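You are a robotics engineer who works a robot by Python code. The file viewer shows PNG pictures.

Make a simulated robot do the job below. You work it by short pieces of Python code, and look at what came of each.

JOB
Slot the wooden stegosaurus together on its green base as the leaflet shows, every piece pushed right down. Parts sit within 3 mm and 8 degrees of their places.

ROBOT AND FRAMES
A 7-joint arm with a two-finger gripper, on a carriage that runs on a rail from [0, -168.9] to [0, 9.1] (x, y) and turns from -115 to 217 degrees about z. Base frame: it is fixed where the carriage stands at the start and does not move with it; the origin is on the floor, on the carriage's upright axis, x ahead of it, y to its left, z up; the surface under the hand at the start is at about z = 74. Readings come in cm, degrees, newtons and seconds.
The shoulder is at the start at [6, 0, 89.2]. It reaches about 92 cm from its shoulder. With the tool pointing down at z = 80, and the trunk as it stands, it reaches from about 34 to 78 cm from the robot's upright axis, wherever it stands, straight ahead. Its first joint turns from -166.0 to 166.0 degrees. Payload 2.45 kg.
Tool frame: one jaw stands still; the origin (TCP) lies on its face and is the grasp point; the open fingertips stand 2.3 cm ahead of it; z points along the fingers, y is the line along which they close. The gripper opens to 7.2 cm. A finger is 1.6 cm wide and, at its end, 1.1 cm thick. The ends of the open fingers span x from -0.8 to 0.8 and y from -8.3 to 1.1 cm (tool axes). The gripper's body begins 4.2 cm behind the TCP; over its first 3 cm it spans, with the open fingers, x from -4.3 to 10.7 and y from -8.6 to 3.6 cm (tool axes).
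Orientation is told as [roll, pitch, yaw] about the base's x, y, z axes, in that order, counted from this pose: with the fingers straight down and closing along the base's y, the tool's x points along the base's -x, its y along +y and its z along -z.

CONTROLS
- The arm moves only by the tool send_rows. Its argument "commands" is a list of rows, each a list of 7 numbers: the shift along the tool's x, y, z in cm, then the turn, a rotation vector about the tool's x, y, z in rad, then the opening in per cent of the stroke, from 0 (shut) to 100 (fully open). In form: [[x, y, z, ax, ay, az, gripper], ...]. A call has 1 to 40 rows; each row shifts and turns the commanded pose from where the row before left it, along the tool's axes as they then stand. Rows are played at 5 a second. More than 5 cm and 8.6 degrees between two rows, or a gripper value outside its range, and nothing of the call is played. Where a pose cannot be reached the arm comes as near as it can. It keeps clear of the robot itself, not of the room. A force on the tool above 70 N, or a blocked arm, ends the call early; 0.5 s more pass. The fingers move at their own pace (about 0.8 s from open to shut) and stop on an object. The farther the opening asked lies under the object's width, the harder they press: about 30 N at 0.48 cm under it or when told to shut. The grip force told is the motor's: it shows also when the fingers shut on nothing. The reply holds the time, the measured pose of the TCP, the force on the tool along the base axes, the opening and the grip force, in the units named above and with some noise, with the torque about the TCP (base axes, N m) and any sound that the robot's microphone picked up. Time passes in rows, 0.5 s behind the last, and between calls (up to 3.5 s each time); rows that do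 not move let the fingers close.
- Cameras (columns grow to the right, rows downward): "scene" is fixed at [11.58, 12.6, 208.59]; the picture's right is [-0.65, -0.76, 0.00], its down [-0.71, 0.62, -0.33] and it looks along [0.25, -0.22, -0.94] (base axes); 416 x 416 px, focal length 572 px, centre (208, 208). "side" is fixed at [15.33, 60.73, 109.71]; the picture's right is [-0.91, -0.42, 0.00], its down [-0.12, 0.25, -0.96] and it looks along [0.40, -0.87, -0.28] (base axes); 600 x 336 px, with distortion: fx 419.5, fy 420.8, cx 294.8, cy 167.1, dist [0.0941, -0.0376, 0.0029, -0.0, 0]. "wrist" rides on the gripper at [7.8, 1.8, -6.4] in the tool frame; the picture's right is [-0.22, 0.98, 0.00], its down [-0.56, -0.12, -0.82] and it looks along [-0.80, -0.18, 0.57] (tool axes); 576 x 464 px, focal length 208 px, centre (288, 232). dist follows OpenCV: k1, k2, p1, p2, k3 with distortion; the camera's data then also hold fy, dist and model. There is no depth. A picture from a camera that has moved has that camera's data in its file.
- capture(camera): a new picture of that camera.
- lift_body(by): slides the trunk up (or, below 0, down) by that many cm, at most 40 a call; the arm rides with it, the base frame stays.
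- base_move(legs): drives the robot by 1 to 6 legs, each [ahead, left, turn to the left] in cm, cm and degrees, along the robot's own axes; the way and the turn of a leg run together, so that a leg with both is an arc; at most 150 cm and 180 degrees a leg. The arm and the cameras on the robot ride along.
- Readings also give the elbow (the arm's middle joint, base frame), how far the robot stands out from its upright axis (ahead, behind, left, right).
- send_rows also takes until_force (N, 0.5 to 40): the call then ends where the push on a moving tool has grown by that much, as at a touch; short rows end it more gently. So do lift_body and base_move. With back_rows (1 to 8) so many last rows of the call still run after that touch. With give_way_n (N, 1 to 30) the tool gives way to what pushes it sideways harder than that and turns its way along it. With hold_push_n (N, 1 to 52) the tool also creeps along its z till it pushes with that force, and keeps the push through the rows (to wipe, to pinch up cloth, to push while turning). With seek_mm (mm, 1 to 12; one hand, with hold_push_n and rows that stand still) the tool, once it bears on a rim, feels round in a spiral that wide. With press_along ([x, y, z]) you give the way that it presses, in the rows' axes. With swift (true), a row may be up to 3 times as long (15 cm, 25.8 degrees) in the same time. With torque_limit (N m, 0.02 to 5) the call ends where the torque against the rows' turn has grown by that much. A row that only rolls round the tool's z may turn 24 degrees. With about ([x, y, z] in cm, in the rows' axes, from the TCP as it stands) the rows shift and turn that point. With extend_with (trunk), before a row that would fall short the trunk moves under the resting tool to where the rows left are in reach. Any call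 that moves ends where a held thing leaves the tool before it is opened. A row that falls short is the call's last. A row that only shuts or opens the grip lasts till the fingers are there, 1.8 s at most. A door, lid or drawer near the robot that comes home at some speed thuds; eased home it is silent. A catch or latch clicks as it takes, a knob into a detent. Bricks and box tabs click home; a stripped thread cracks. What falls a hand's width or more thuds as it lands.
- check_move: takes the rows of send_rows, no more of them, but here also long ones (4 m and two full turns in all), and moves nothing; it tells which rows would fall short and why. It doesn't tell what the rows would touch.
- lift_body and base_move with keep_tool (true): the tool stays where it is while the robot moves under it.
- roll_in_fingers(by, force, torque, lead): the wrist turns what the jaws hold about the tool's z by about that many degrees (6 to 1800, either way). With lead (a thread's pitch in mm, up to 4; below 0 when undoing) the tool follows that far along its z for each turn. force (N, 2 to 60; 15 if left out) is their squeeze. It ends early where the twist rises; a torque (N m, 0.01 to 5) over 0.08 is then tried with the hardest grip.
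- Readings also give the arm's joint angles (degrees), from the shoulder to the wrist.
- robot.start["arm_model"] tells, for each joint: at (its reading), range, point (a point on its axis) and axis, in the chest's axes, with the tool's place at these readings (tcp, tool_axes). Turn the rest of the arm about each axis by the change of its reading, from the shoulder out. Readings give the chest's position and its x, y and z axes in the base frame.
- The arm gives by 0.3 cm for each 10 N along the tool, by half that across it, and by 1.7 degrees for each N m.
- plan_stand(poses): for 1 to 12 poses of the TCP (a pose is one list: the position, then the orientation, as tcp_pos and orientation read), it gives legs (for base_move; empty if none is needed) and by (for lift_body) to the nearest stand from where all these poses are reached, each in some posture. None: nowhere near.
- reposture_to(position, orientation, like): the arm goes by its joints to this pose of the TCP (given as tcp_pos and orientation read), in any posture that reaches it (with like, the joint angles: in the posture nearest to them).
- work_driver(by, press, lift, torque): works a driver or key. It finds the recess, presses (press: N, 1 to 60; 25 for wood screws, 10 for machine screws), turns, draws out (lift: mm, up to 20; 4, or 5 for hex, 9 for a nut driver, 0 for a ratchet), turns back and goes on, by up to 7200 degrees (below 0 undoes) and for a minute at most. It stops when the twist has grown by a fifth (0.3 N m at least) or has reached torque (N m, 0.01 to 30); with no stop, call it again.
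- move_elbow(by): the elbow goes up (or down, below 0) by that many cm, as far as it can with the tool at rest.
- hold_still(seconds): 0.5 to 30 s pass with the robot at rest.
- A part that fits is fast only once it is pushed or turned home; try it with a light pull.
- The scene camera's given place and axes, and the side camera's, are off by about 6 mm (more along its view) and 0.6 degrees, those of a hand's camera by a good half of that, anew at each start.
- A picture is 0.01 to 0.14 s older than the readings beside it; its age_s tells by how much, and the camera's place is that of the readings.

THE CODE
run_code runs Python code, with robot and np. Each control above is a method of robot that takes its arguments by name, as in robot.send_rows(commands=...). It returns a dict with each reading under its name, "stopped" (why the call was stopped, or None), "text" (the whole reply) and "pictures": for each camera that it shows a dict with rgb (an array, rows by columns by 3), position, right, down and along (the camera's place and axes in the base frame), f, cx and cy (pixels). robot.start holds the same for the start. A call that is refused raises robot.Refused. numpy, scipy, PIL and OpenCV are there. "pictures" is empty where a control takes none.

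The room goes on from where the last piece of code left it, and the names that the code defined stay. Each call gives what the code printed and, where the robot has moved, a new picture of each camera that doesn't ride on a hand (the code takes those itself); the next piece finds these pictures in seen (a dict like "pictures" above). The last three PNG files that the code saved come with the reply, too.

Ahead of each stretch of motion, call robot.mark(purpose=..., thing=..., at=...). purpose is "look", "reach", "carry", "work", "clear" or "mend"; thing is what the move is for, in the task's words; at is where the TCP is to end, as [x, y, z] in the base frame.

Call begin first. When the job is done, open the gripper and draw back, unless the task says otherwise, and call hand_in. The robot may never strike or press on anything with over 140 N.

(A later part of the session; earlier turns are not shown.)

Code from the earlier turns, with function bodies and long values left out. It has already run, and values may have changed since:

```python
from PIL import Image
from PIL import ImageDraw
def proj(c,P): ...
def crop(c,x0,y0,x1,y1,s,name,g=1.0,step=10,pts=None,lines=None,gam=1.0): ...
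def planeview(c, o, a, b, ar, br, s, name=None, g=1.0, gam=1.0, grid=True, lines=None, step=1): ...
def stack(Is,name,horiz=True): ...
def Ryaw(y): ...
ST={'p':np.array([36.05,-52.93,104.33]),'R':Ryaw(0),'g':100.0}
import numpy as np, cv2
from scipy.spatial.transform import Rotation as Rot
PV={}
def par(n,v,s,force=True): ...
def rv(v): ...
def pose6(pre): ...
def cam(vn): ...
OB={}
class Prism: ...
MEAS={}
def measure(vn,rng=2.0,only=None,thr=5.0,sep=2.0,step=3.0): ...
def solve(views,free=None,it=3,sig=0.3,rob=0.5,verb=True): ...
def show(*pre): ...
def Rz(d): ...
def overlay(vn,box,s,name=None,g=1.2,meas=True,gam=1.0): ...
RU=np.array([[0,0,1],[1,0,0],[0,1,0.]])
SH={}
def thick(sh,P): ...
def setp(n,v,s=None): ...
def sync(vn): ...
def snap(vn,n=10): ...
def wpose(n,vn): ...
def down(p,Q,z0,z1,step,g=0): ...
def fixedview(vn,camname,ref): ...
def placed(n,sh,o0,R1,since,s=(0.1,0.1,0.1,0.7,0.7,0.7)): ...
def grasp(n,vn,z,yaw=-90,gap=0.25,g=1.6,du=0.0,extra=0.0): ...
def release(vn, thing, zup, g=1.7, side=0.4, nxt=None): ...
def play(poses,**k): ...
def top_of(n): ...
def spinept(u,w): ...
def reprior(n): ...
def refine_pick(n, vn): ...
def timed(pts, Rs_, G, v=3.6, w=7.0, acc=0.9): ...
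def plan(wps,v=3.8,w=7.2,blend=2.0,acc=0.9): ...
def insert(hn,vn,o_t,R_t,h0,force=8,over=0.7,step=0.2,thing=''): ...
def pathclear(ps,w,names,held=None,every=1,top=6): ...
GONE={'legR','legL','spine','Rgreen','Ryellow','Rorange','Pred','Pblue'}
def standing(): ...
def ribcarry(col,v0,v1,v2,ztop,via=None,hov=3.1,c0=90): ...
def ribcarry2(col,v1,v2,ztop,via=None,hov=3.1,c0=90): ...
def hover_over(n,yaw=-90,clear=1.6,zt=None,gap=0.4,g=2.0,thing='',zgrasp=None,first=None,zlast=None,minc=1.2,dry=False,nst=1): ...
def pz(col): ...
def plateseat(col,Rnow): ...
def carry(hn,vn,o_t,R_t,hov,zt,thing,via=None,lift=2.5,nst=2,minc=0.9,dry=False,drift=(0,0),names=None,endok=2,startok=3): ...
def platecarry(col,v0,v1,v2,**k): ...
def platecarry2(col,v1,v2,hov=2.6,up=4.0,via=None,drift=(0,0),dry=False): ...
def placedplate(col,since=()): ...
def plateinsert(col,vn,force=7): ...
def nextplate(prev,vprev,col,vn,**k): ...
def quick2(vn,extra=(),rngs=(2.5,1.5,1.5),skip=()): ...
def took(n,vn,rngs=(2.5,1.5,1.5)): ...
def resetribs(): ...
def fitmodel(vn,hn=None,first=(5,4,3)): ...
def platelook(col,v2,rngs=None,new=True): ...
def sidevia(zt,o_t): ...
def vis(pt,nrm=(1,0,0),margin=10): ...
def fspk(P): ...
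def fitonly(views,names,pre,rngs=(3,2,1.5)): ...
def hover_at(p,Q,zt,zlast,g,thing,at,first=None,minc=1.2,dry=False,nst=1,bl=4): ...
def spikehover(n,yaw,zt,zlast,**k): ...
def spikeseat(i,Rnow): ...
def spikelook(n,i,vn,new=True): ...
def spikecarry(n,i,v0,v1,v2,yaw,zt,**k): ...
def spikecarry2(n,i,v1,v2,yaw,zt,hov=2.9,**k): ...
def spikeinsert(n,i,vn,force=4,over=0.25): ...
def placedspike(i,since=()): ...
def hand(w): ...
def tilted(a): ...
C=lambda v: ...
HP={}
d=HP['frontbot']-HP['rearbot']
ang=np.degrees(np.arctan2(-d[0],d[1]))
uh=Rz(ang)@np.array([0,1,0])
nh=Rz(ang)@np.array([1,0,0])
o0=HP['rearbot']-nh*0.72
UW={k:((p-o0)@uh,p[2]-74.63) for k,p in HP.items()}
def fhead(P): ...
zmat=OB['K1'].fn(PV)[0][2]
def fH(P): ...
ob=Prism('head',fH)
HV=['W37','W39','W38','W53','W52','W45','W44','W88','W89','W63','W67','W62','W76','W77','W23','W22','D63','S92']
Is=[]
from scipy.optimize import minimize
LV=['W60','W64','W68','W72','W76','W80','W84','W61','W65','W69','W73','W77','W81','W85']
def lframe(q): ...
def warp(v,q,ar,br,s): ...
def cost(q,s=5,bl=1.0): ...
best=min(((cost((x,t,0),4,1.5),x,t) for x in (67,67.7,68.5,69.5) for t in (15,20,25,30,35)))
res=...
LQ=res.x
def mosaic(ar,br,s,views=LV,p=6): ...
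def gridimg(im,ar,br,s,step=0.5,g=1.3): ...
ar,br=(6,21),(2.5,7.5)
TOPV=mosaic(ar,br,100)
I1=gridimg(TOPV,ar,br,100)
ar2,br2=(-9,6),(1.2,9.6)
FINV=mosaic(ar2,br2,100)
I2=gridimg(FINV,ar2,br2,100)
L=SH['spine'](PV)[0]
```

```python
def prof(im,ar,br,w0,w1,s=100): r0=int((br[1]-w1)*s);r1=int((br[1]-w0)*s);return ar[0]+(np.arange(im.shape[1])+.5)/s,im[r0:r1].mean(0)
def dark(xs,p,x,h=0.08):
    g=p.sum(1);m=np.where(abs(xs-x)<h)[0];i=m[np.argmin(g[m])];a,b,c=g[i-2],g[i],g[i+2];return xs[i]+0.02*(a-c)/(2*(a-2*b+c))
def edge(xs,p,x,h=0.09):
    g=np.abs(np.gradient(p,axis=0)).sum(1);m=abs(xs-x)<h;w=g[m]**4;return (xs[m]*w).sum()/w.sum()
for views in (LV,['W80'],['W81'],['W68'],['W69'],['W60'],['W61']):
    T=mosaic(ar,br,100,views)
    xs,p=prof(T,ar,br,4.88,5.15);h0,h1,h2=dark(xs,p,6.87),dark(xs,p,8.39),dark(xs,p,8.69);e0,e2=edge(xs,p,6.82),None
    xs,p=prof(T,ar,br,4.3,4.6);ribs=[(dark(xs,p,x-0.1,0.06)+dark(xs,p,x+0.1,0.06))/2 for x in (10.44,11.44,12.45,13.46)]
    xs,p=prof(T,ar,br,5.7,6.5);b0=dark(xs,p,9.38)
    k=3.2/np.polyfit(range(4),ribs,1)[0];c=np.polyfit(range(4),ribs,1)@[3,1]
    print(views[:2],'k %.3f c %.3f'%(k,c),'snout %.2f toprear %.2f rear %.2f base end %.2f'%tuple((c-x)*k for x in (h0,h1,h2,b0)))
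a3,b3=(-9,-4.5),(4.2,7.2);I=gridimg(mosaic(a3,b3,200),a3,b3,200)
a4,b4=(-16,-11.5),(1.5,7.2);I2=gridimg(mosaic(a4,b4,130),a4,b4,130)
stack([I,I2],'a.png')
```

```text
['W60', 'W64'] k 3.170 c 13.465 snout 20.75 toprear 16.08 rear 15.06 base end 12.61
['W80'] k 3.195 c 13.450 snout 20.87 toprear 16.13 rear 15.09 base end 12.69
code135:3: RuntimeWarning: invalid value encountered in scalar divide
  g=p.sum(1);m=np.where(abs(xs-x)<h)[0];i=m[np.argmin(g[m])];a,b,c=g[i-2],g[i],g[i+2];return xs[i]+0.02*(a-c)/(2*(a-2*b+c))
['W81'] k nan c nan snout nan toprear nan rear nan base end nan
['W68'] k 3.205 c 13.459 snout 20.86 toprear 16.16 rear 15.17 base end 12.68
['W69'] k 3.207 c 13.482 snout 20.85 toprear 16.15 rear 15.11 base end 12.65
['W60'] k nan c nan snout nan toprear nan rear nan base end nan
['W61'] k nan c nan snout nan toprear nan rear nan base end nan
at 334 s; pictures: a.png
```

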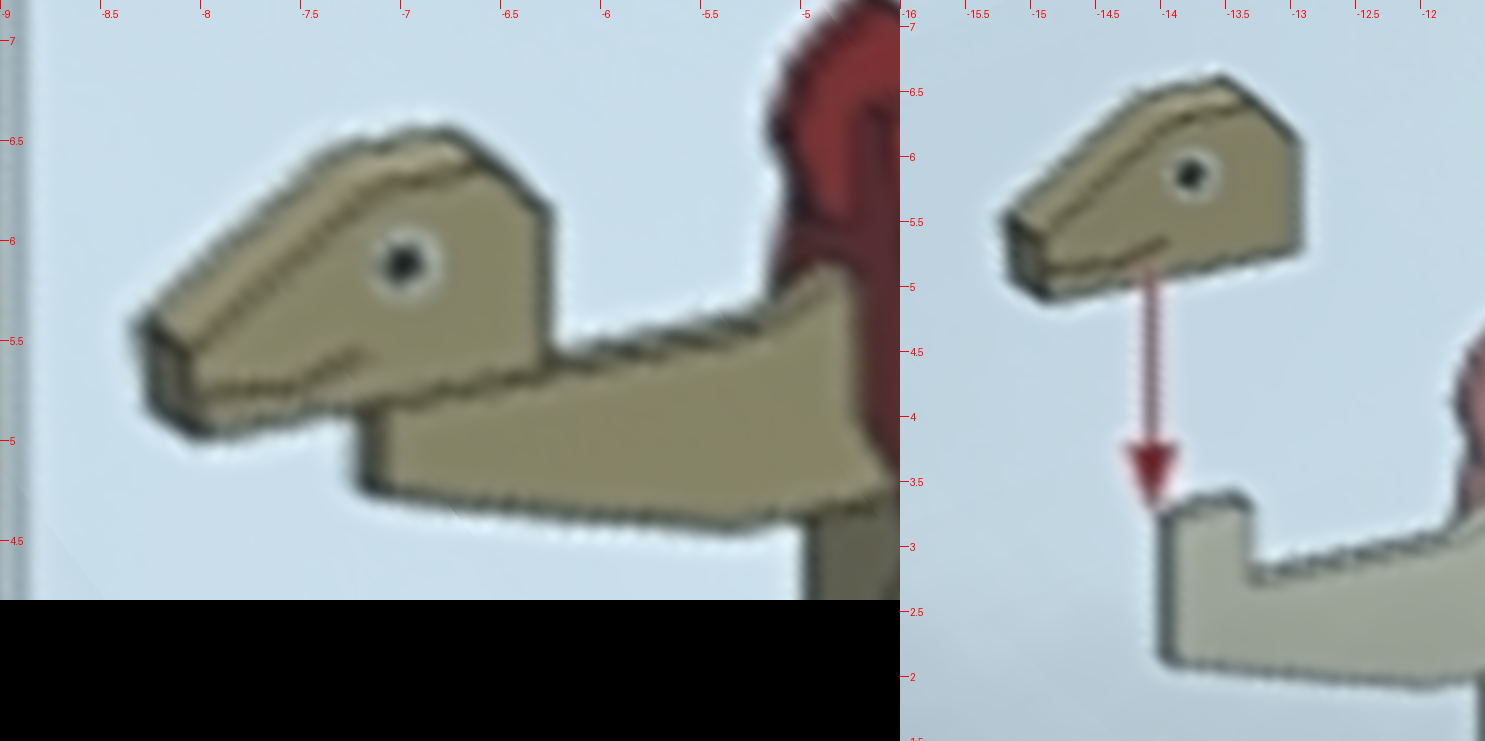

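```python
def half(xs,p,x,side,h=0.12):
    # where the brightness falls half-way from the page to the darkest of the outline
    g=p.mean(1);m=np.where(abs(xs-x)<h)[0];bg=g[m[-1]+4] if side>0 else g[m[0]-4];lo=g[m].min();th=bg-0.5*(bg-lo)
    idx=m[::-1] if side>0 else m
    for a,b in zip(idx[:-1],idx[1:]):
        if g[a]>=th>g[b]: return xs[a]+(xs[b]-xs[a])*(g[a]-th)/(g[a]-g[b])
    return np.nan
for views in (['W76'],['W77'],['W64'],['W65'],['W84'],['W85'],['W72']):
    a,b=(-16,-11.5),(1.5,7.2);T=mosaic(a,b,100,views)
    if T[150:450,60:330].min()<1: print(views,'step 9 not in view')
    else:
        hr=half(*prof(T,a,b,5.4,6.0),-12.92,1);tr=half(*prof(T,a,b,2.95,3.2),-13.3,1);tf=half(*prof(T,a,b,2.3,3.1),-14.02,-1);hs_=half(*prof(T,a,b,5.2,5.5),-15.19,-1)
        k=1.103;su,sn=0.3096*k,0.165*k
        print(views,'step9',np.round([hs_,tf,tr,hr],3),'tab width',(tr-tf),'expected',su*1.79+sn*0.572,'rear at',16.0-(hr-tr-sn*0.442)/su,' by snout',17.79+(tf-hs_-sn*0.442)/su-5.8)
    a,b=(-9,-4.5),(4.2,7.2);T=mosaic(a,b,100,views)
    if T[60:260,50:300].min()>1:
        hr=half(*prof(T,a,b,5.6,6.05),-6.25,1);tf=half(*prof(T,a,b,4.82,5.02),-7.23,-1);hs_=half(*prof(T,a,b,5.25,5.5),-8.29,-1);su,sn=0.3096,0.165
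        print(views,'final',np.round([hs_,tf,hr],3),'head len',hr-hs_,'exp',su*5.8+sn*1.456,'centre-based rear',17.79+(tf-(hr+hs_)/2+((hr-hs_)-(su*5.8+sn*1.456))/2+sn*0.286)/su-2.9)
```

```text
['W76'] step9 [-15.197 -14.025 -13.266 -12.893] tab width 0.7596740008427751 expected 0.715366092 rear at 15.144258464399732  by snout 15.184718445745315
['W77'] step9 [-15.191 -14.02  -13.261 -12.89 ] tab width 0.7594076457494179 expected 0.715366092 rear at 15.150479164903459  by snout 15.18366749389254
['W64'] step9 [-15.214 -14.053 -13.275 -12.912] tab width 0.7775192951392977 expected 0.715366092 rear at 15.171870479994528  by snout 15.154677833749705
['W64'] final [-8.309 -7.247 -6.246] head len 2.06288077721475 exp 2.03592 centre-based rear 15.18184681490032
['W65'] step 9 not in view
['W84'] step9 [-15.203 -14.049 -13.256 -12.896] tab width 0.7932994175585115 expected 0.715366092 rear at 15.183778480825994  by snout 15.135129753679156
['W84'] final [-8.291 -7.229 -6.223] head len 2.0681413860007014 exp 2.03592 centre-based rear 15.184231116278129
['W85'] step 9 not in view
['W72'] step 9 not in view
['W72'] final [-8.267 -7.207 -6.191] head len 2.075863567372915 exp 2.03592 centre-based rear 15.1801139309633
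at 334 s; pictures: none, as the robot has not moved
```

```python
o,R,L,t=OB['head'].fn(PV);Is=[]
for v in ('W37','W39','W53','W52','W89','W45'):
    c=cam(v);sg=np.sign((c['position']-o)@R[:,2])
    Is.append(planeview(c,o+R[:,2]*sg*t/2,R[:,0],R[:,1],(-0.5,6.5),(-0.6,4),100,None,g=2.0,step=1,lines=[list(L[0])+[L[0][0]]],grid=False))
stack([stack(Is[:2],None),stack(Is[2:4],None),stack(Is[4:],None)],'a.png',False)
```

```text
at 334 s; pictures: a.png
```

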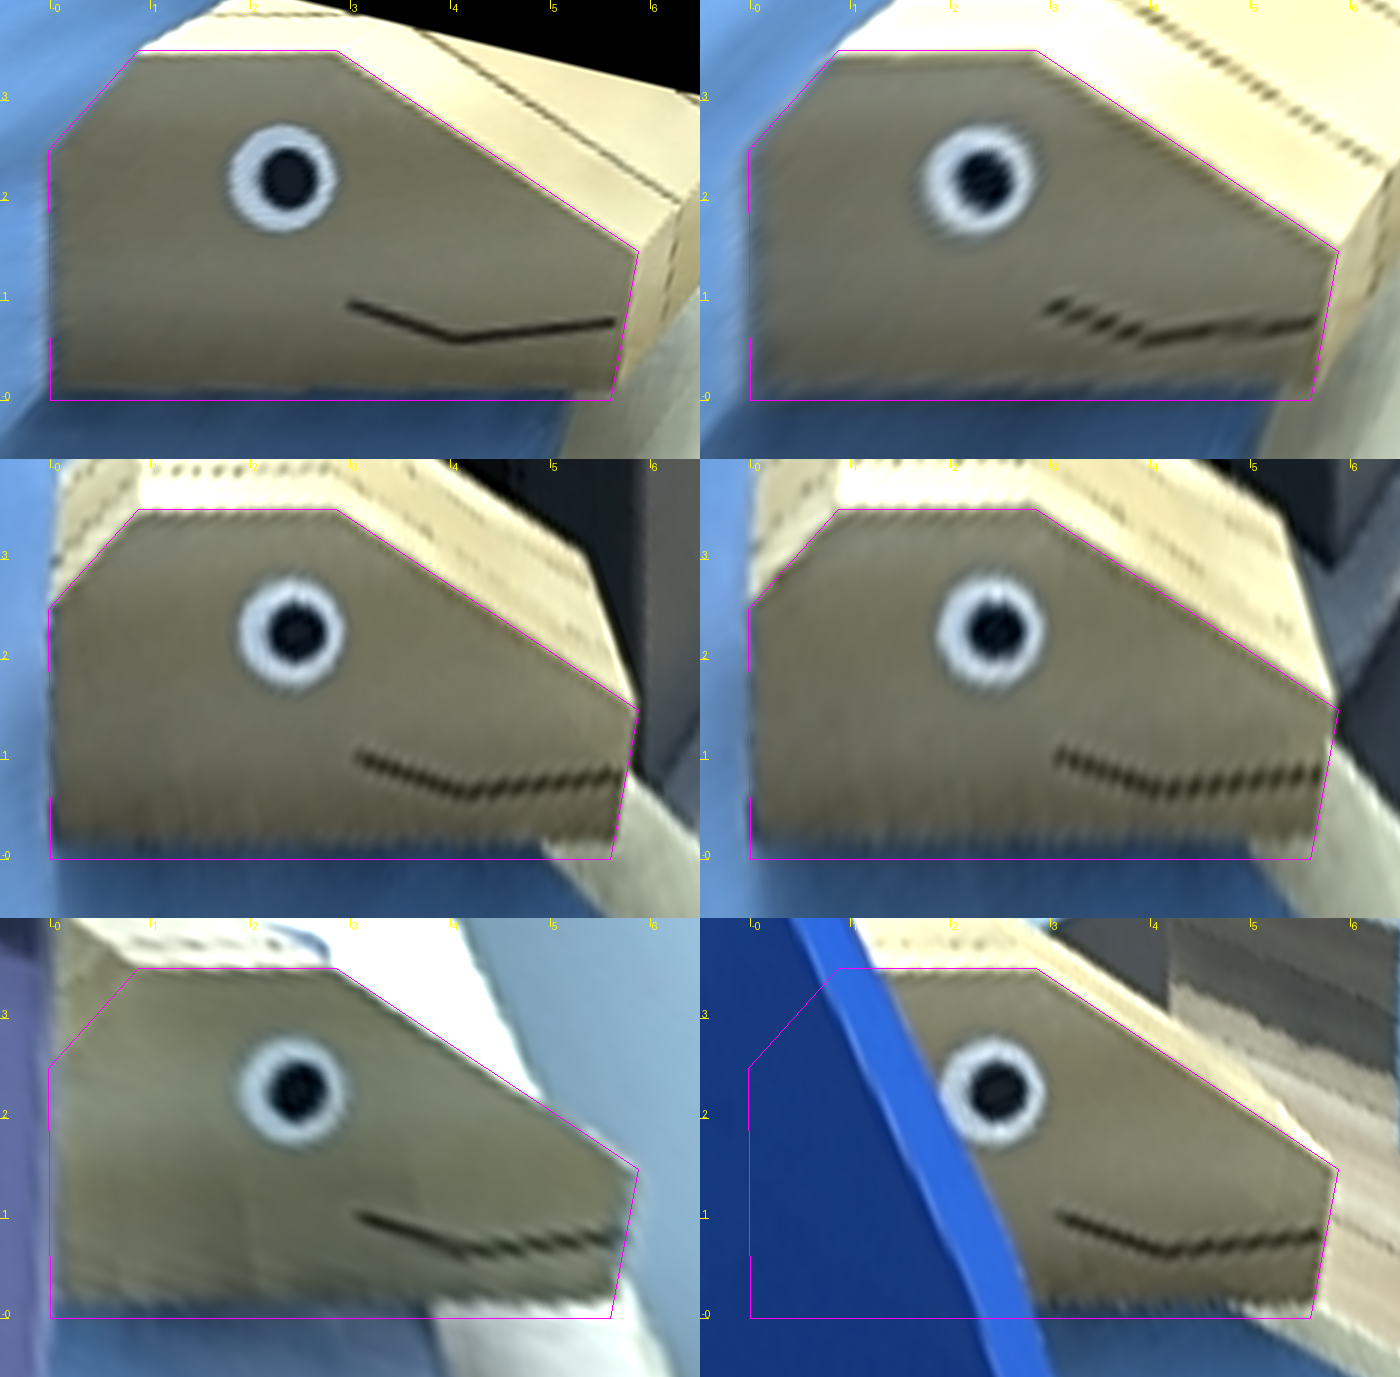

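```python
par('hd.b0',0.13,0.05)
def fhead(P):
    L=lambda k:P['hd.'+k]
    return [[(0.,L('b0')),(L('fb'),L('b0')),(L('su'),L('sw')),(L('fu'),L('fw')),(L('ru'),L('rw')),(L('mu'),L('mw'))]]
SH['head']=fhead
setp('hd.mu',0.0,0.005)
fitonly(HV,('head',),('head','hd'),(2,1.5,1.5));show('head','hd')
HU=1.72;HW=1.1
o,R,L,t=OB['head'].fn(PV);yawH=PV['head.c']-90;Qh=Ryaw(yawH);c=o+R[:,0]*(HU+0.1)
pH=c+Qh[:,1]*(t/2+0.45);pH[2]=top_of('head')+2.3+1.6;atH=[*(c+Qh[:,1]*t/2)[:2],o[2]+HW+2.3];print(pH,yawH,Qh[:,0],R[:,0])
r=release('W95','tail spike',92.0,g=1.4,side=0.3)
placedspike(8)
for k,v in zip('xyzabc',(-0.07,0.07,-0.04,0,-0.25,-0.2)): setp('mspine.'+k,v)
r=hover_at(pH,Qh,99.0,97.5,2.9,'head',atH,minc=1.4,bl=9)
if r:
    snap('W96'); refine_pick('head','W96');show('hd')
    overlay('W96',(0,0,576,464),1.8,'a.png',g=1.3)
```

```text
{'W37': (128, 0.39), 'W39': (121, 0.34), 'W38': (96, 0.53), 'W53': (115, 0.3), 'W52': (101, 0.49), 'W45': (68, 0.25), 'W44': (68, 0.29), 'W88': (41, 0.25), 'W89': (35, 0.2), 'W63': (35, 0.14), 'W67': (32, 0.24), 'W62': (28, 0.19), 'W76': (55, 0.16), 'W77': (61, 0.24), 'W23': (9, 0.58), 'W22': (33, 0.45), 'D63': (48, 0.31), 'S92': (16, 0.28)}
{'W37': (128, 0.38), 'W39': (122, 0.34), 'W38': (97, 0.52), 'W53': (115, 0.3), 'W52': (101, 0.49), 'W45': (68, 0.24), 'W44': (68, 0.29), 'W88': (42, 0.26), 'W89': (35, 0.2), 'W63': (35, 0.14), 'W67': (32, 0.23), 'W62': (28, 0.19), 'W76': (55, 0.16), 'W77': (62, 0.25), 'W23': (10, 0.61), 'W22': (33, 0.44), 'D63': (48, 0.31), 'S92': (16, 0.28)}
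head.t=1.456(0.004)  x=30.023(0.005)  y=7.690(0.006)  c=50.688(0.054)
hd.fb=5.694(0.009)  su=5.896(0.009)  sw=1.489(0.006)  fu=2.888(0.014)  fw=3.494(0.006)  ru=0.906(0.010)  rw=3.494(0.006)  mu=0.000(0.005)  mw=2.493(0.012)  b0=0.130(0.000)
[29.361  9.755 82.026] -39.31162714220415 [-0.774  0.634  0.   ] [-0.774  0.634  0.   ]
pose W95 [ 40.022 -41.356  85.987] [-0.022 14.863 -0.419]
t 336.4 tcp [39.9, -41.01, 92.01] [-0.3, 14.5, -0.5] F [0.7, -0.7, 0.1] M [-0.01, -0.03, -0.03] w 1.45 0.1 q [25.6, 16.5, -0.6, 112.4, -28.4, 75.8, -43.2] stop None
    ["joints allow a turn about the tool's z of: [350.0, -140.0]"]
   cmd [ 40.024 -41.056  92.   ] rows 6 chest [0.01, -22.03, 89.11]
   chain [ 39.902 -40.998  92.078] [ 0.037 14.926 -0.407] err [-0.002 -0.012 -0.068]
closest 25 [(('fix', 'head'), (1.66, 24)), (('mov', 'head'), (1.88, 24)), (('fix', 'mK8'), (2.12, 1)), (('fix', 'mK7'), (2.27, 1)), (('fix', 'mPgreen'), (2.78, 9)), (('mov', 'mK8'), (2.94, 1))]
t 341.5 tcp [29.13, 9.71, 81.93] [-0.2, -0.1, -39.1] F [-0.6, 0.7, -0.3] M [-0.01, -0.02, 0.04] w 2.87 0.1 q [-28.7, 24.8, 31.2, 125.6, -32.9, 40.7, 104.7] stop None
    ["joints allow a turn about the tool's z of: [150.0, -300.0]"]
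   cmd [29.361  9.755 82.026] rows 25 chest [0.01, -22.03, 89.14]
   chain [29.231  9.824 82.167] [  0.005   0.086 -39.315] err [-0.101 -0.114 -0.237]
read W96 [29.189  9.731 81.939] [ -0.163  -0.131 -39.053] err vs cmd [-0.173 -0.023 -0.087] [-0.209  0.002  0.259]
{'W96': (428, 0.17)}
head.t=1.445(0.007)  x=30.017(0.017)  y=7.690(0.016)  c=50.927(0.111)
head.t=1.445(0.007)  x=30.017(0.017)  y=7.690(0.016)  c=50.927(0.111)
W96.x=0.022(0.016)  y=-0.038(0.016)  z=0.023(0.014)  a=-0.009(0.050)  b=0.031(0.035)  c=0.006(0.028)
hd.fb=5.698(0.016)  su=5.878(0.015)  sw=1.517(0.018)  fu=2.877(0.019)  fw=3.493(0.015)  ru=0.904(0.017)  rw=3.490(0.016)  mu=0.000(0.005)  mw=2.503(0.025)  b0=0.130(0.000)
at 341 s; pictures: scene, side, a.png
```

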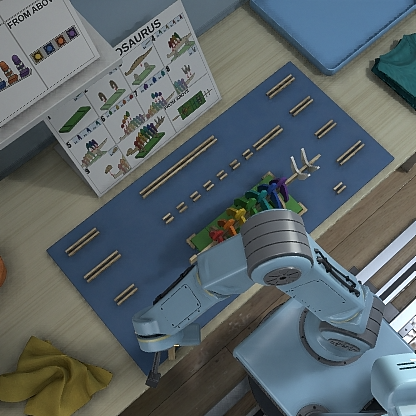

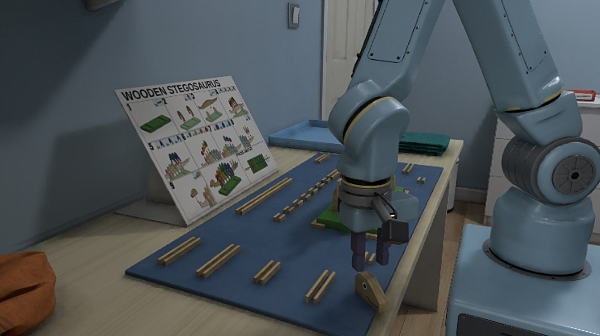

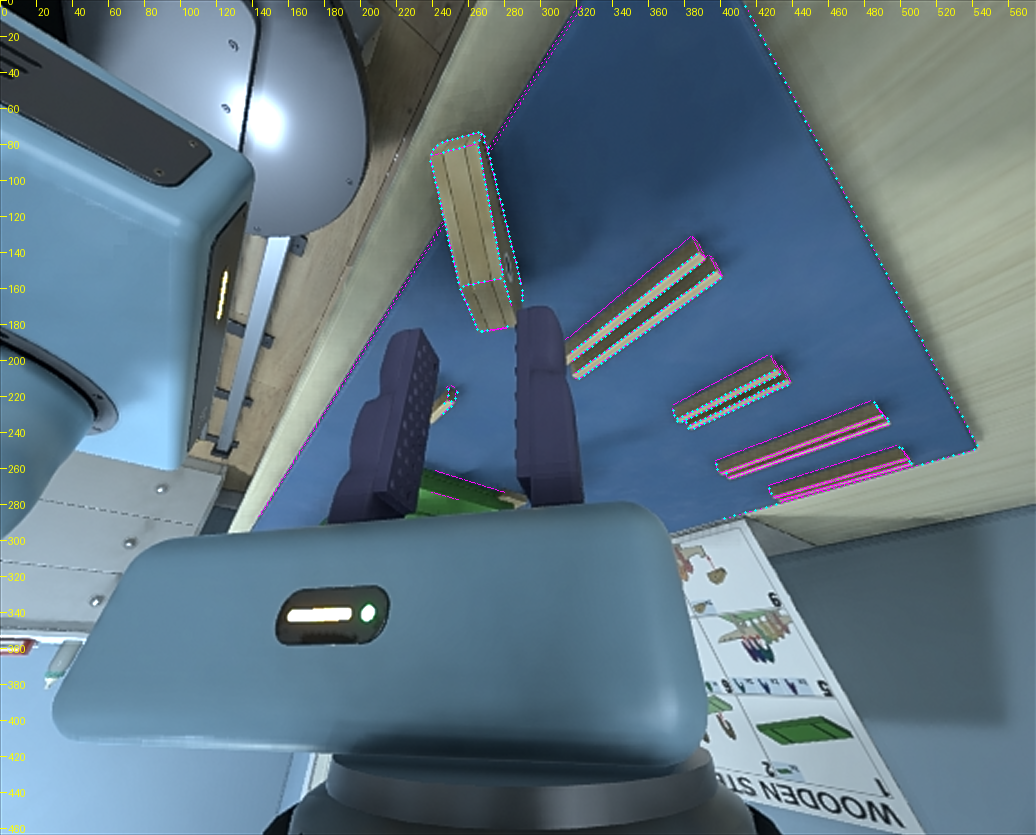

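```python
fitonly(HV+['W96'],('head',),('head','hd'),(1.5,1.5));show('head','hd')
o,R,L,t=OB['head'].fn(PV)
r=grasp('head','W96',o[2]+HW+2.3,yaw=PV['head.c']-90,gap=0.3,g=2.5,du=HU+0.1)
took('head','W97');GONE.add('head')
overlay('W97',(180,40,400,260),5,'a.png',g=1.3)
```

```text
{'W37': (122, 0.57), 'W39': (121, 0.38), 'W38': (83, 0.65), 'W53': (115, 0.21), 'W52': (101, 0.25), 'W45': (68, 0.25), 'W44': (69, 0.17), 'W88': (41, 0.19), 'W89': (35, 0.25), 'W63': (34, 0.14), 'W67': (29, 0.19), 'W62': (28, 0.18), 'W76': (55, 0.19), 'W77': (61, 0.23), 'W23': (9, 0.47), 'W22': (32, 0.35), 'D63': (48, 0.21), 'S92': (16, 0.23), 'W96': (125, 0.32)}
{'W37': (128, 0.49), 'W39': (121, 0.36), 'W38': (97, 0.59), 'W53': (115, 0.26), 'W52': (101, 0.31), 'W45': (68, 0.26), 'W44': (68, 0.2), 'W88': (40, 0.19), 'W89': (35, 0.22), 'W63': (34, 0.14), 'W67': (29, 0.17), 'W62': (28, 0.17), 'W76': (55, 0.2), 'W77': (61, 0.24), 'W23': (9, 0.5), 'W22': (32, 0.42), 'D63': (49, 0.27), 'S92': (16, 0.24), 'W96': (126, 0.37)}
head.t=1.456(0.004)  x=30.022(0.005)  y=7.691(0.006)  c=50.733(0.052)
hd.fb=5.698(0.008)  su=5.891(0.008)  sw=1.493(0.006)  fu=2.885(0.013)  fw=3.492(0.006)  ru=0.907(0.010)  rw=3.493(0.006)  mu=0.001(0.005)  mw=2.488(0.012)  b0=0.130(0.000)
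pose W96 [29.21   9.693 81.962] [ -0.19   -0.112 -39.047]
t 343.3 tcp [28.83, 9.41, 77.95] [0.1, 0.0, -39.5] F [0.7, 0.2, -0.5] M [0.0, -0.01, 0.03] w 1.3 29.8 q [-32.8, 28.9, 26.3, 128.2, -35.6, 32.6, 111.8] stop None
    ["joints allow a turn about the tool's z of: [160.0, -310.0]"]
   cmd [29.081  9.416 78.032] rows 5 chest [0.01, -22.03, 89.14]
   chain [29.099  9.567 78.235] [  0.194   0.198 -39.535] err [-0.269 -0.157 -0.285]
read W97 [28.916  9.385 77.954] [  0.088  -0.088 -39.502] err vs cmd [-0.165 -0.031 -0.078] [ 0.012 -0.124 -0.235]
{'W97': (424, 0.21)}
{'W97': (423, 0.2)}
in hand [-1.904 -0.657  3.351] moved [-0.029  0.05   0.039] [ 0.208 -0.254  0.004]
hhead.x=0.025(0.011)  y=0.055(0.008)  z=0.029(0.017)  a=-0.218(0.150)  b=-0.078(0.239)  c=-0.212(0.123)
at 343 s; pictures: scene, side, a.png
```

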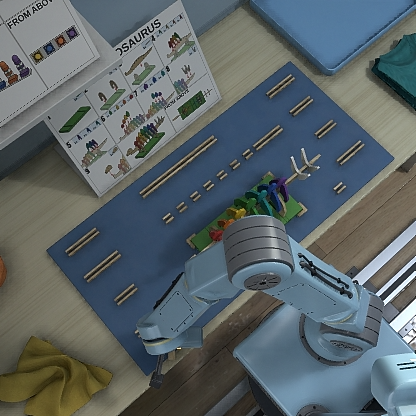

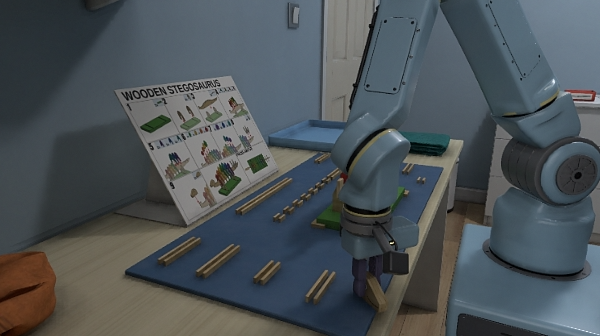

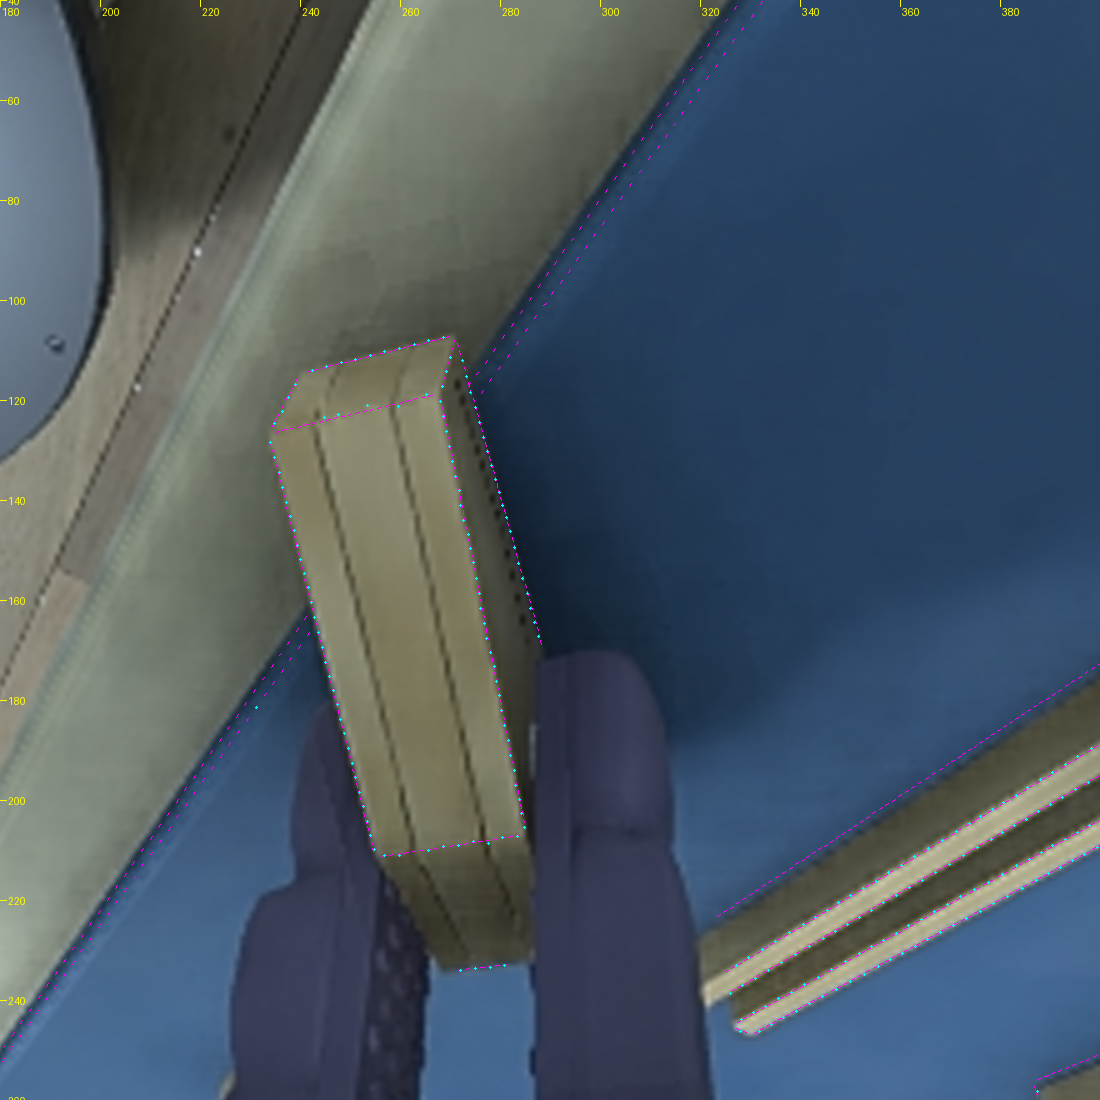

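```python
def tab():
    L=[(float(u),float(w)) for u,w in SH['spine'](PV)[0] if u>15];return (L[1][0]+L[2][0])/2,L[1][1],L[3][1]
def headseat():
    uc,top,neck=tab();p,R=spinept(uc,neck);c=np.degrees(np.arctan2(-R[0,0],R[1,0]));Rt=Rz(c)@RU
    return p-Rt[:,0]*HU-[0,0,PV['hd.b0']],Rt
def headlook(vn,new=True):
    if new: snap(vn);OB['hhead'].views.add(vn);reprior('mspine')
    fitmodel(vn,'hhead');headrep(vn)
    overlay(vn,(160,20,420,280),4.5,'a.png',g=1.5)
def headrep(vn):
    show('hhead','mspine',vn);o,R=wpose('hhead',vn);o_t,R_t=headseat();uc,top,neck=tab()
    s=o+R[:,0]*HU+R[:,1]*PV['hd.b0'];tp=spinept(uc,top)[0]
    print('socket mouth',s,'tab top',tp,'diff',s-tp,'over seat',(o-o_t)[2],'rot',np.degrees(Rot.from_matrix(R@R_t.T).as_rotvec()));return s-tp
print(tab());o_t,R_t=headseat();print(o_t)
zt=o_t[2]+2.3+4.5+OB['hhead'].fn(PV)[0][2]
r=carry('hhead','W97',o_t,R_t,2.35,zt,'head to the neck tab',minc=1.0)
if r: headlook('W98')
```

```text
(16.895898575286942, 4.72317104873302, 3.104924138230293)
[38.029 -7.694 84.615]
pose W97 [28.934  9.457 78.02 ] [  0.104  -0.074 -39.476]
closest 20 [(('held', 'mspine'), (0.85, 18)), (('mov', 'mspine'), (1.66, 20)), (('fix', 'mspine'), (1.69, 18)), (('held', 'mPred'), (4.13, 20))]
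t 347.4 tcp [38.86, -5.88, 90.17] [-0.1, 0.2, -90.1] F [0.0, 0.1, 0.3] M [0.0, -0.02, 0.02] w 1.3 29.9 q [-6.6, 10.8, 21.9, 124.7, -19.2, 52.9, 107.9] stop None
    ['mean force: [0.14, 0.32, -0.1]', "joints allow a turn about the tool's z of: [70.0, -320.0]"]
   cmd [38.713 -5.794 90.313] rows 20 chest [0.01, -22.03, 89.1]
   chain [38.895 -5.747 90.437] [ -0.373   0.23  -90.472] err [-0.035 -0.133 -0.267]
read W98 [38.845 -5.866 90.215] [ -0.107   0.225 -90.071] err vs cmd [ 0.132 -0.072 -0.098] [ 0.236 -0.111  0.342]
{'W98': (762, 0.2)}
{'W98': (782, 0.18)}
hhead.x=0.013(0.011)  y=0.042(0.009)  z=0.043(0.017)  a=-0.217(0.162)  b=-0.059(0.239)  c=-0.336(0.127)
mspine.x=-0.118(0.045)  y=0.029(0.052)  z=-0.029(0.036)  a=-0.060(0.180)  b=0.113(0.556)  c=-0.293(0.179)
W98.x=-0.006(0.012)  y=0.030(0.010)  z=0.011(0.008)  a=0.032(0.029)  b=-0.020(0.033)  c=-0.030(0.017)
socket mouth [38.156 -6.015 86.991] tab top [38.037 -6.011 86.356] diff [ 0.119 -0.004  0.635] over seat 2.2449841864552127 rot [ 0.287 -0.131  0.528]
at 347 s; pictures: scene, side, a.png
```

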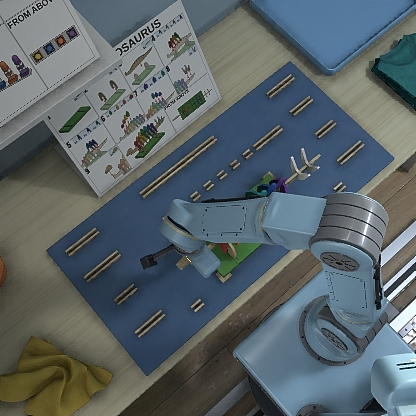

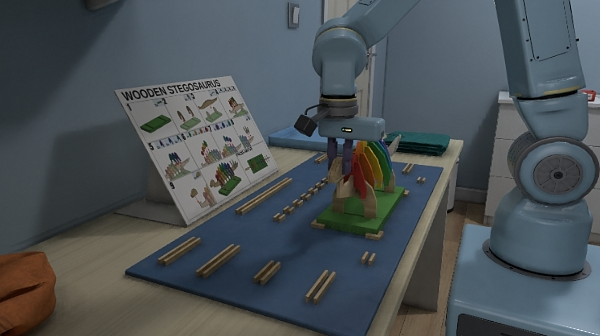

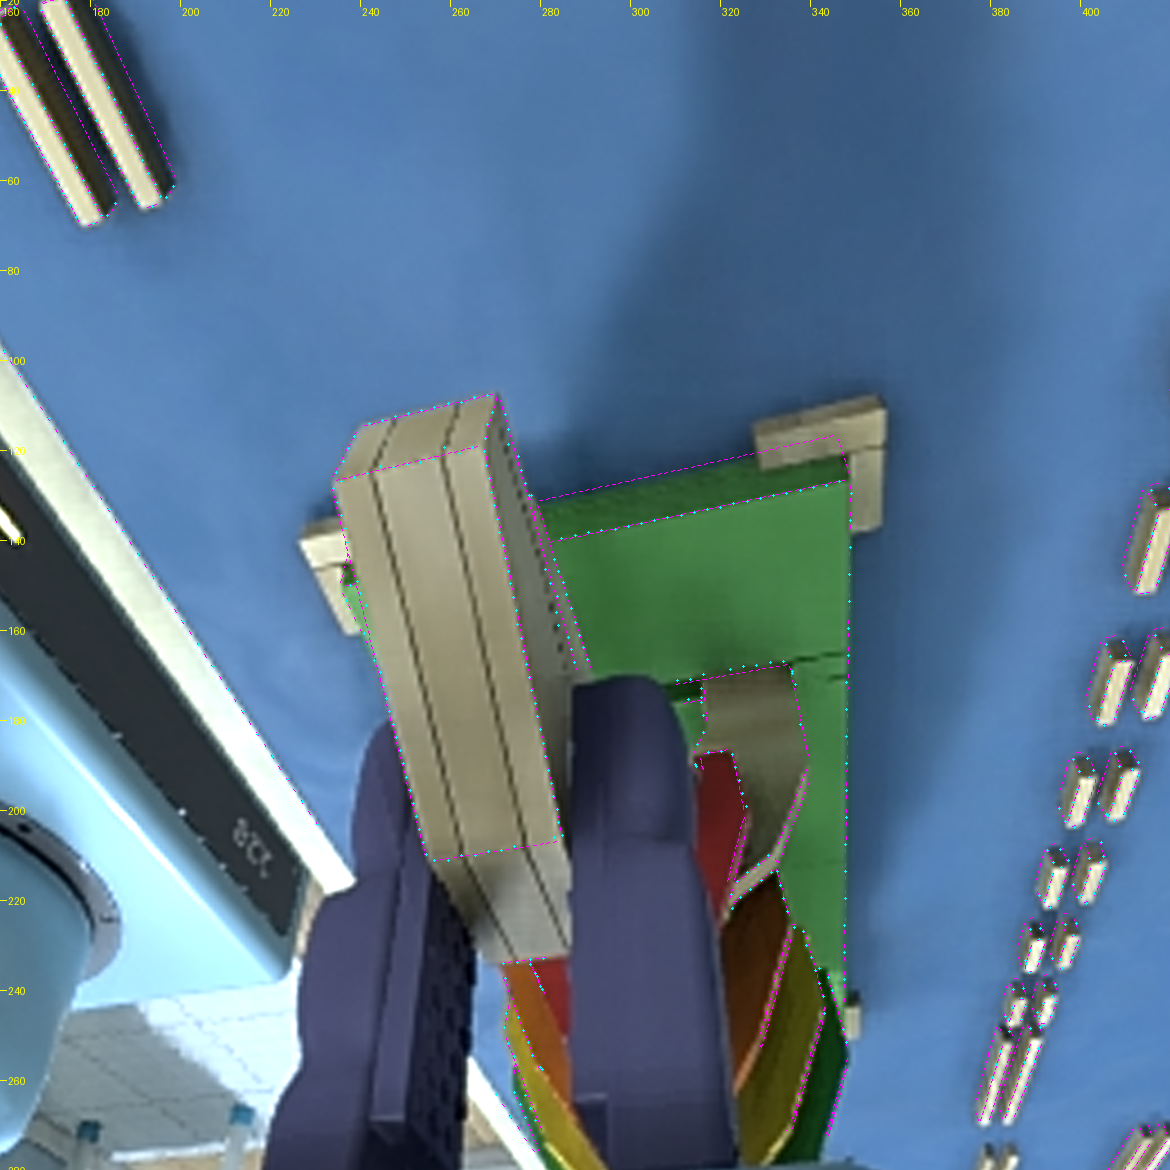

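```python
fixedview('D98','side','D1')
o,R=wpose('hhead','W98');ob=placed('headD','head',o,R,{'D98'},s=(0.3,0.02,0.2,0.1,0.1,0.1))
keep={k:PV[k] for k in pose6('mspine')}
MEAS['D98']={}
for rng in (2,1.5,1.2):
    measure('D98',rng,only=['headD','mspine'],step=1.5,thr=3);solve(['D98'],free=lambda n:n in('headD.x','headD.z','mspine.x','mspine.z'),rob=0.4,verb=rng==1.2)
print({k:len(v['q']) for k,v in MEAS['D98'].items()});show('headD');print({k:round(PV[k]-v,3) for k,v in keep.items()})
I1=overlay('D98',(320,150,365,205),20,None,g=1.8);I2=crop(cam('D98'),320,150,365,205,14,'tmp.jpg',g=1.8)
stack([I1,I2],'a.png');dsp={k:PV[k]-v for k,v in keep.items()};PV.update(keep)
```

```text
{'D98': (83, 0.18)}
{'mspine': 43, 'headD': 40}
headD.x=-0.002(0.059)  y=0.000(0.000)  z=0.022(0.077)  a=0.000(0.000)  b=0.000(0.000)  c=0.000(0.000)
{'mspine.x': np.float64(-0.015), 'mspine.y': np.float64(0.0), 'mspine.z': np.float64(-0.012), 'mspine.a': np.float64(0.0), 'mspine.b': np.float64(0.0), 'mspine.c': np.float64(0.0)}
at 347 s; pictures: a.png
```

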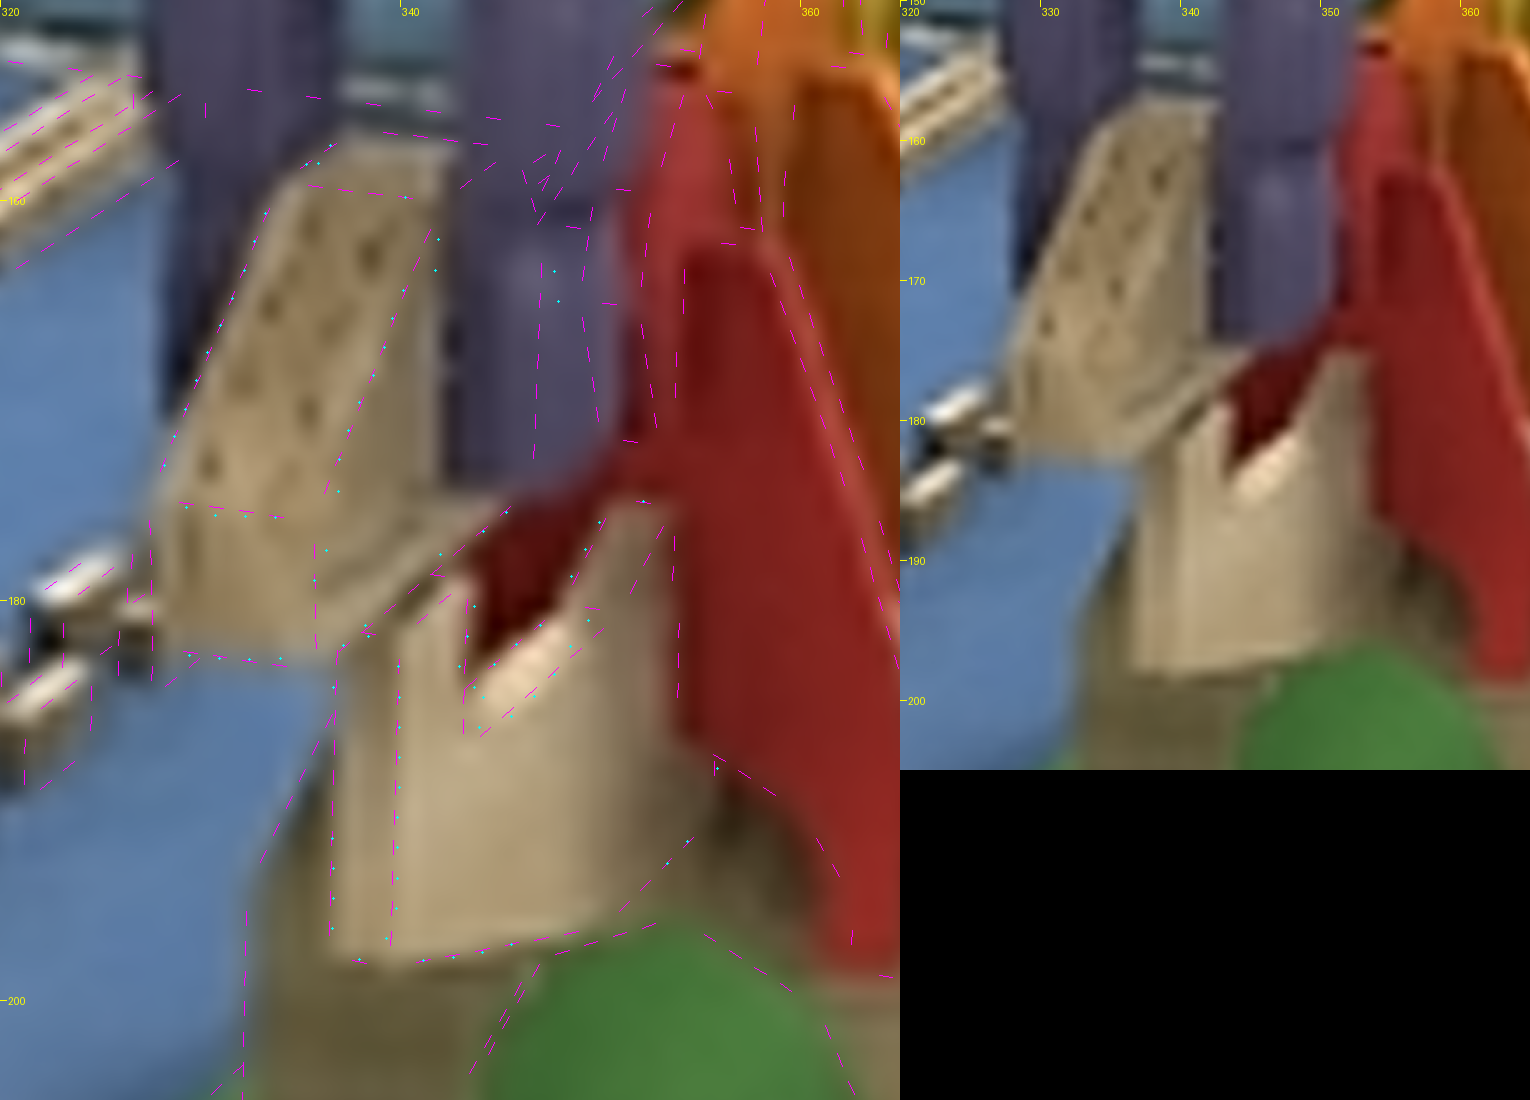

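```python
OB['headD'].gone|={'D98'};del OB['headD'];MEAS.pop('D98',None)
sync('W98');p=ST['p'].copy();Q=ST['R'].copy();d=headrep('W98')
tgt=p-np.array([d[0]+0.005,d[1]-0.02,d[2]-0.17]);seatp=p-d-[0,0,1.62]
robot.mark(purpose='work',thing='press the head down onto the neck tab',at=list(map(float,seatp)))
r=play([(np.array([tgt[0],tgt[1],p[2]-0.2]),Q,0),(tgt,Q,0),(tgt,Q,0)],until_force=2.5)
headlook('W99')
```

```text
pose W98 [38.838 -5.836 90.226] [ -0.088   0.258 -90.101]
hhead.x=0.013(0.011)  y=0.042(0.009)  z=0.043(0.017)  a=-0.217(0.162)  b=-0.059(0.239)  c=-0.336(0.127)
mspine.x=-0.118(0.043)  y=0.029(0.052)  z=-0.029(0.038)  a=-0.060(0.180)  b=0.113(0.556)  c=-0.293(0.179)
W98.x=-0.006(0.012)  y=0.030(0.010)  z=0.011(0.008)  a=0.032(0.029)  b=-0.020(0.033)  c=-0.030(0.017)
socket mouth [38.156 -6.015 86.991] tab top [38.037 -6.011 86.356] diff [ 0.119 -0.004  0.635] over seat 2.2449841864552127 rot [ 0.287 -0.131  0.528]
t 348.3 tcp [38.6, -5.87, 89.83] [-0.1, 0.2, -90.0] F [-0.5, -0.9, -0.4] M [0.01, -0.02, 0.0] w 1.3 30.0 q [-6.8, 11.0, 21.9, 125.2, -19.1, 52.0, 108.6] stop None
    ["joints allow a turn about the tool's z of: [70.0, -320.0]"]
   cmd [38.714 -5.812 89.761] rows 3 chest [0.01, -22.03, 89.1]
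   chain [38.768 -5.722 89.973] [ -0.373   0.23  -90.472] err [-0.168 -0.148 -0.143]
read W99 [38.711 -5.802 89.838] [ -0.078   0.26  -90.11 ] err vs cmd [-0.003  0.009  0.077] [ 0.002 -0.01  -0.009]
{'W99': (765, 0.21)}
{'W99': (779, 0.17)}
hhead.x=0.012(0.011)  y=0.041(0.008)  z=0.042(0.017)  a=-0.201(0.157)  b=-0.051(0.241)  c=-0.321(0.126)
mspine.x=-0.139(0.045)  y=0.001(0.056)  z=-0.022(0.038)  a=-0.091(0.191)  b=0.000(0.574)  c=-0.402(0.166)
W99.x=-0.028(0.012)  y=0.031(0.010)  z=0.020(0.008)  a=-0.017(0.029)  b=-0.011(0.033)  c=0.030(0.018)
socket mouth [38.001 -5.952 86.624] tab top [38.04  -6.036 86.355] diff [-0.039  0.084  0.269] over seat 1.8787244239540257 rot [ 0.28  -0.135  0.644]
at 348 s; pictures: scene, side, a.png
```

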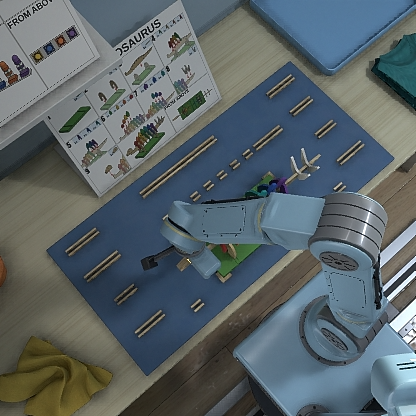

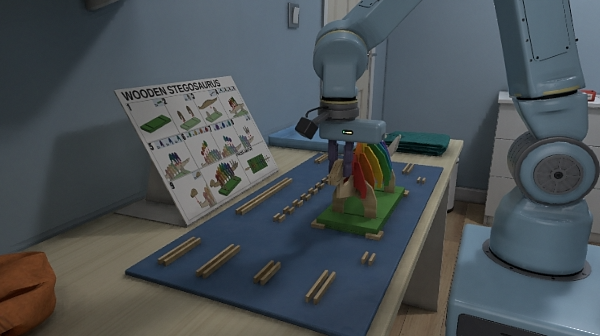

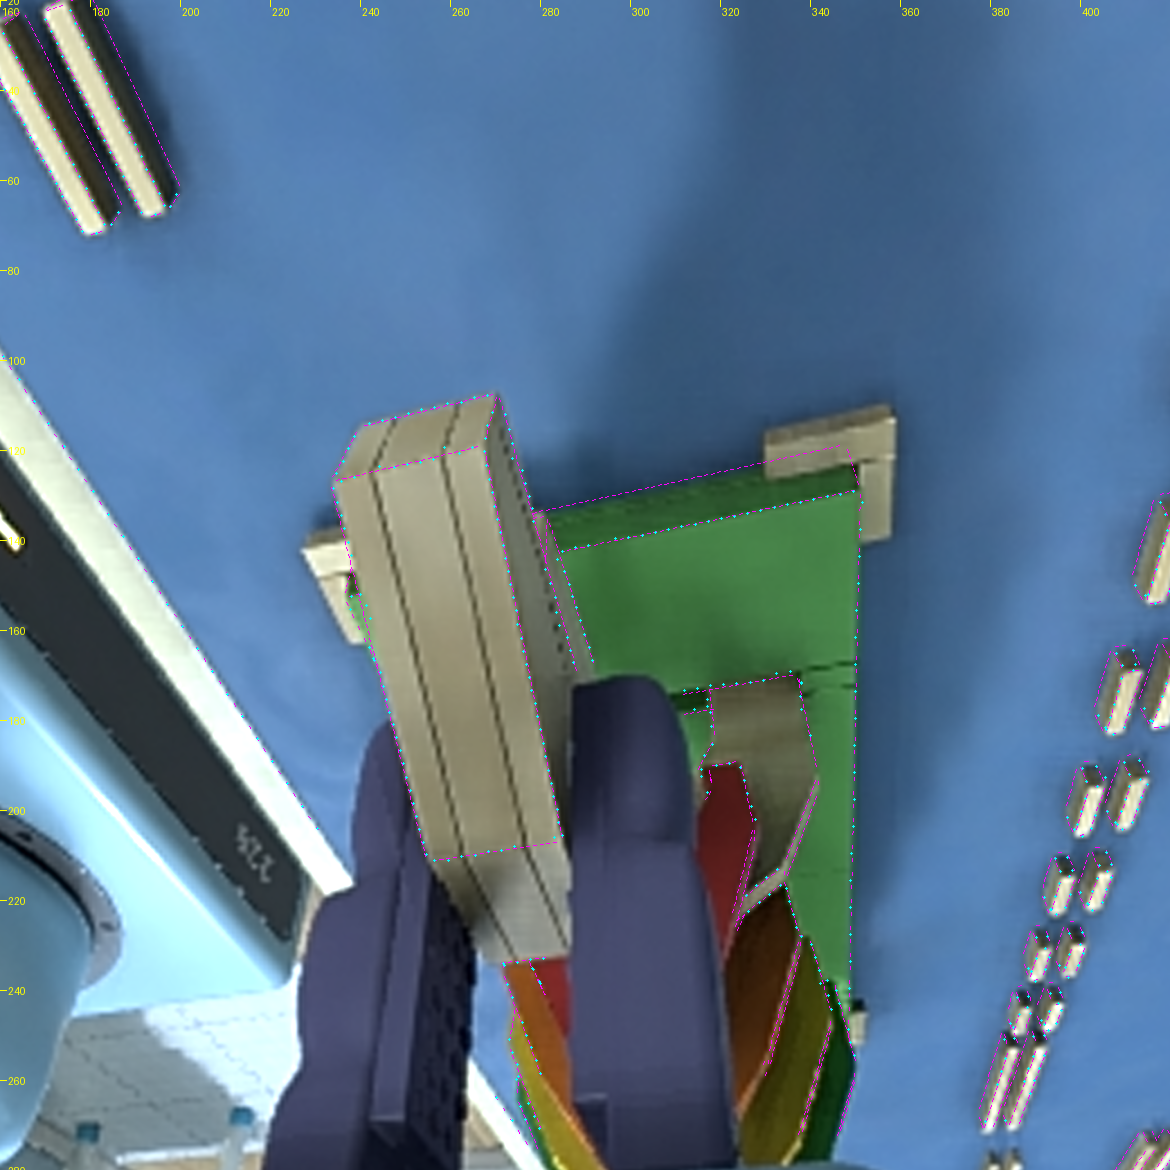

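```python
sync('W99');p=ST['p'].copy();Q=ST['R'].copy()
t2=p+[0.025,-0.04,0]
r=play(down(t2,Q,p[2],p[2]-0.75,0.15),until_force=2.5)
r2=r;print(r['ft_force'],r['stopped'])
headlook('W100')
def sidecheck(vn,wv):
    fixedview(vn,'side','D1');o,R=wpose('hhead',wv);ob=placed('headD','head',o,R,{vn},s=(0.3,0.02,0.3,0.1,0.1,0.1));keep={k:PV[k] for k in pose6('mspine')};MEAS[vn]={}
    for rng in (2.5,1.5,1.2):
        measure(vn,rng,only=['headD','mspine'],step=1.5,thr=3);solve([vn],free=lambda n:n in('headD.x','headD.z','mspine.x','mspine.z'),rob=0.4,verb=rng==1.2)
    uc,top,neck=tab();print('side: head',PV['headD.x'],PV['headD.z'],'tab top',spinept(uc,top)[0])
    I1=overlay(vn,(320,150,365,205),16,None,g=1.8);I2=crop(cam('D98'),320,150,365,205,16,'tmp.jpg',g=1.8);stack([I1,I2],'b.png');PV.update(keep);del OB['headD'];MEAS.pop(vn,None)
sidecheck('D100','W100')
```

```text
pose W99 [38.683 -5.771 89.858] [ -0.067   0.242 -90.08 ]
t 349.6 tcp [38.74, -5.88, 88.98] [-0.1, 0.2, -90.0] F [-0.5, -0.9, -1.1] M [0.0, -0.02, -0.02] w 1.3 30.1 q [-7.0, 11.8, 21.7, 125.8, -19.1, 50.4, 109.4] stop None
    ["joints allow a turn about the tool's z of: [70.0, -320.0]"]
   cmd [38.708 -5.811 89.108] rows 5 chest [0.01, -22.03, 89.1]
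   chain [38.789 -5.762 89.222] [ -0.373   0.23  -90.472] err [-0.049 -0.118 -0.242]
[-0.5, -0.9, -1.1] None
read W100 [38.77  -5.873 89.059] [ -0.092   0.243 -90.049] err vs cmd [ 0.062 -0.062 -0.049] [0.    0.025 0.031]
{'W100': (781, 0.2)}
{'W100': (768, 0.18)}
hhead.x=0.015(0.011)  y=0.045(0.008)  z=0.037(0.017)  a=-0.296(0.152)  b=-0.033(0.241)  c=-0.348(0.127)
mspine.x=-0.127(0.045)  y=-0.058(0.058)  z=-0.000(0.037)  a=-0.040(0.185)  b=0.329(0.588)  c=-0.443(0.159)
W100.x=-0.015(0.012)  y=0.037(0.010)  z=0.028(0.008)  a=0.018(0.028)  b=-0.022(0.032)  c=-0.024(0.017)
socket mouth [38.081 -6.012 85.858] tab top [38.09 -6.1  86.39] diff [-0.01   0.088 -0.532] over seat 1.0767480024767195 rot [ 0.315 -0.228  0.717]
{'D100': (65, 0.18)}
side: head -0.02135880582969496 0.046526724012829083 tab top [38.028 -6.1   86.355]
at 350 s; pictures: scene, side, a.png, b.png
```

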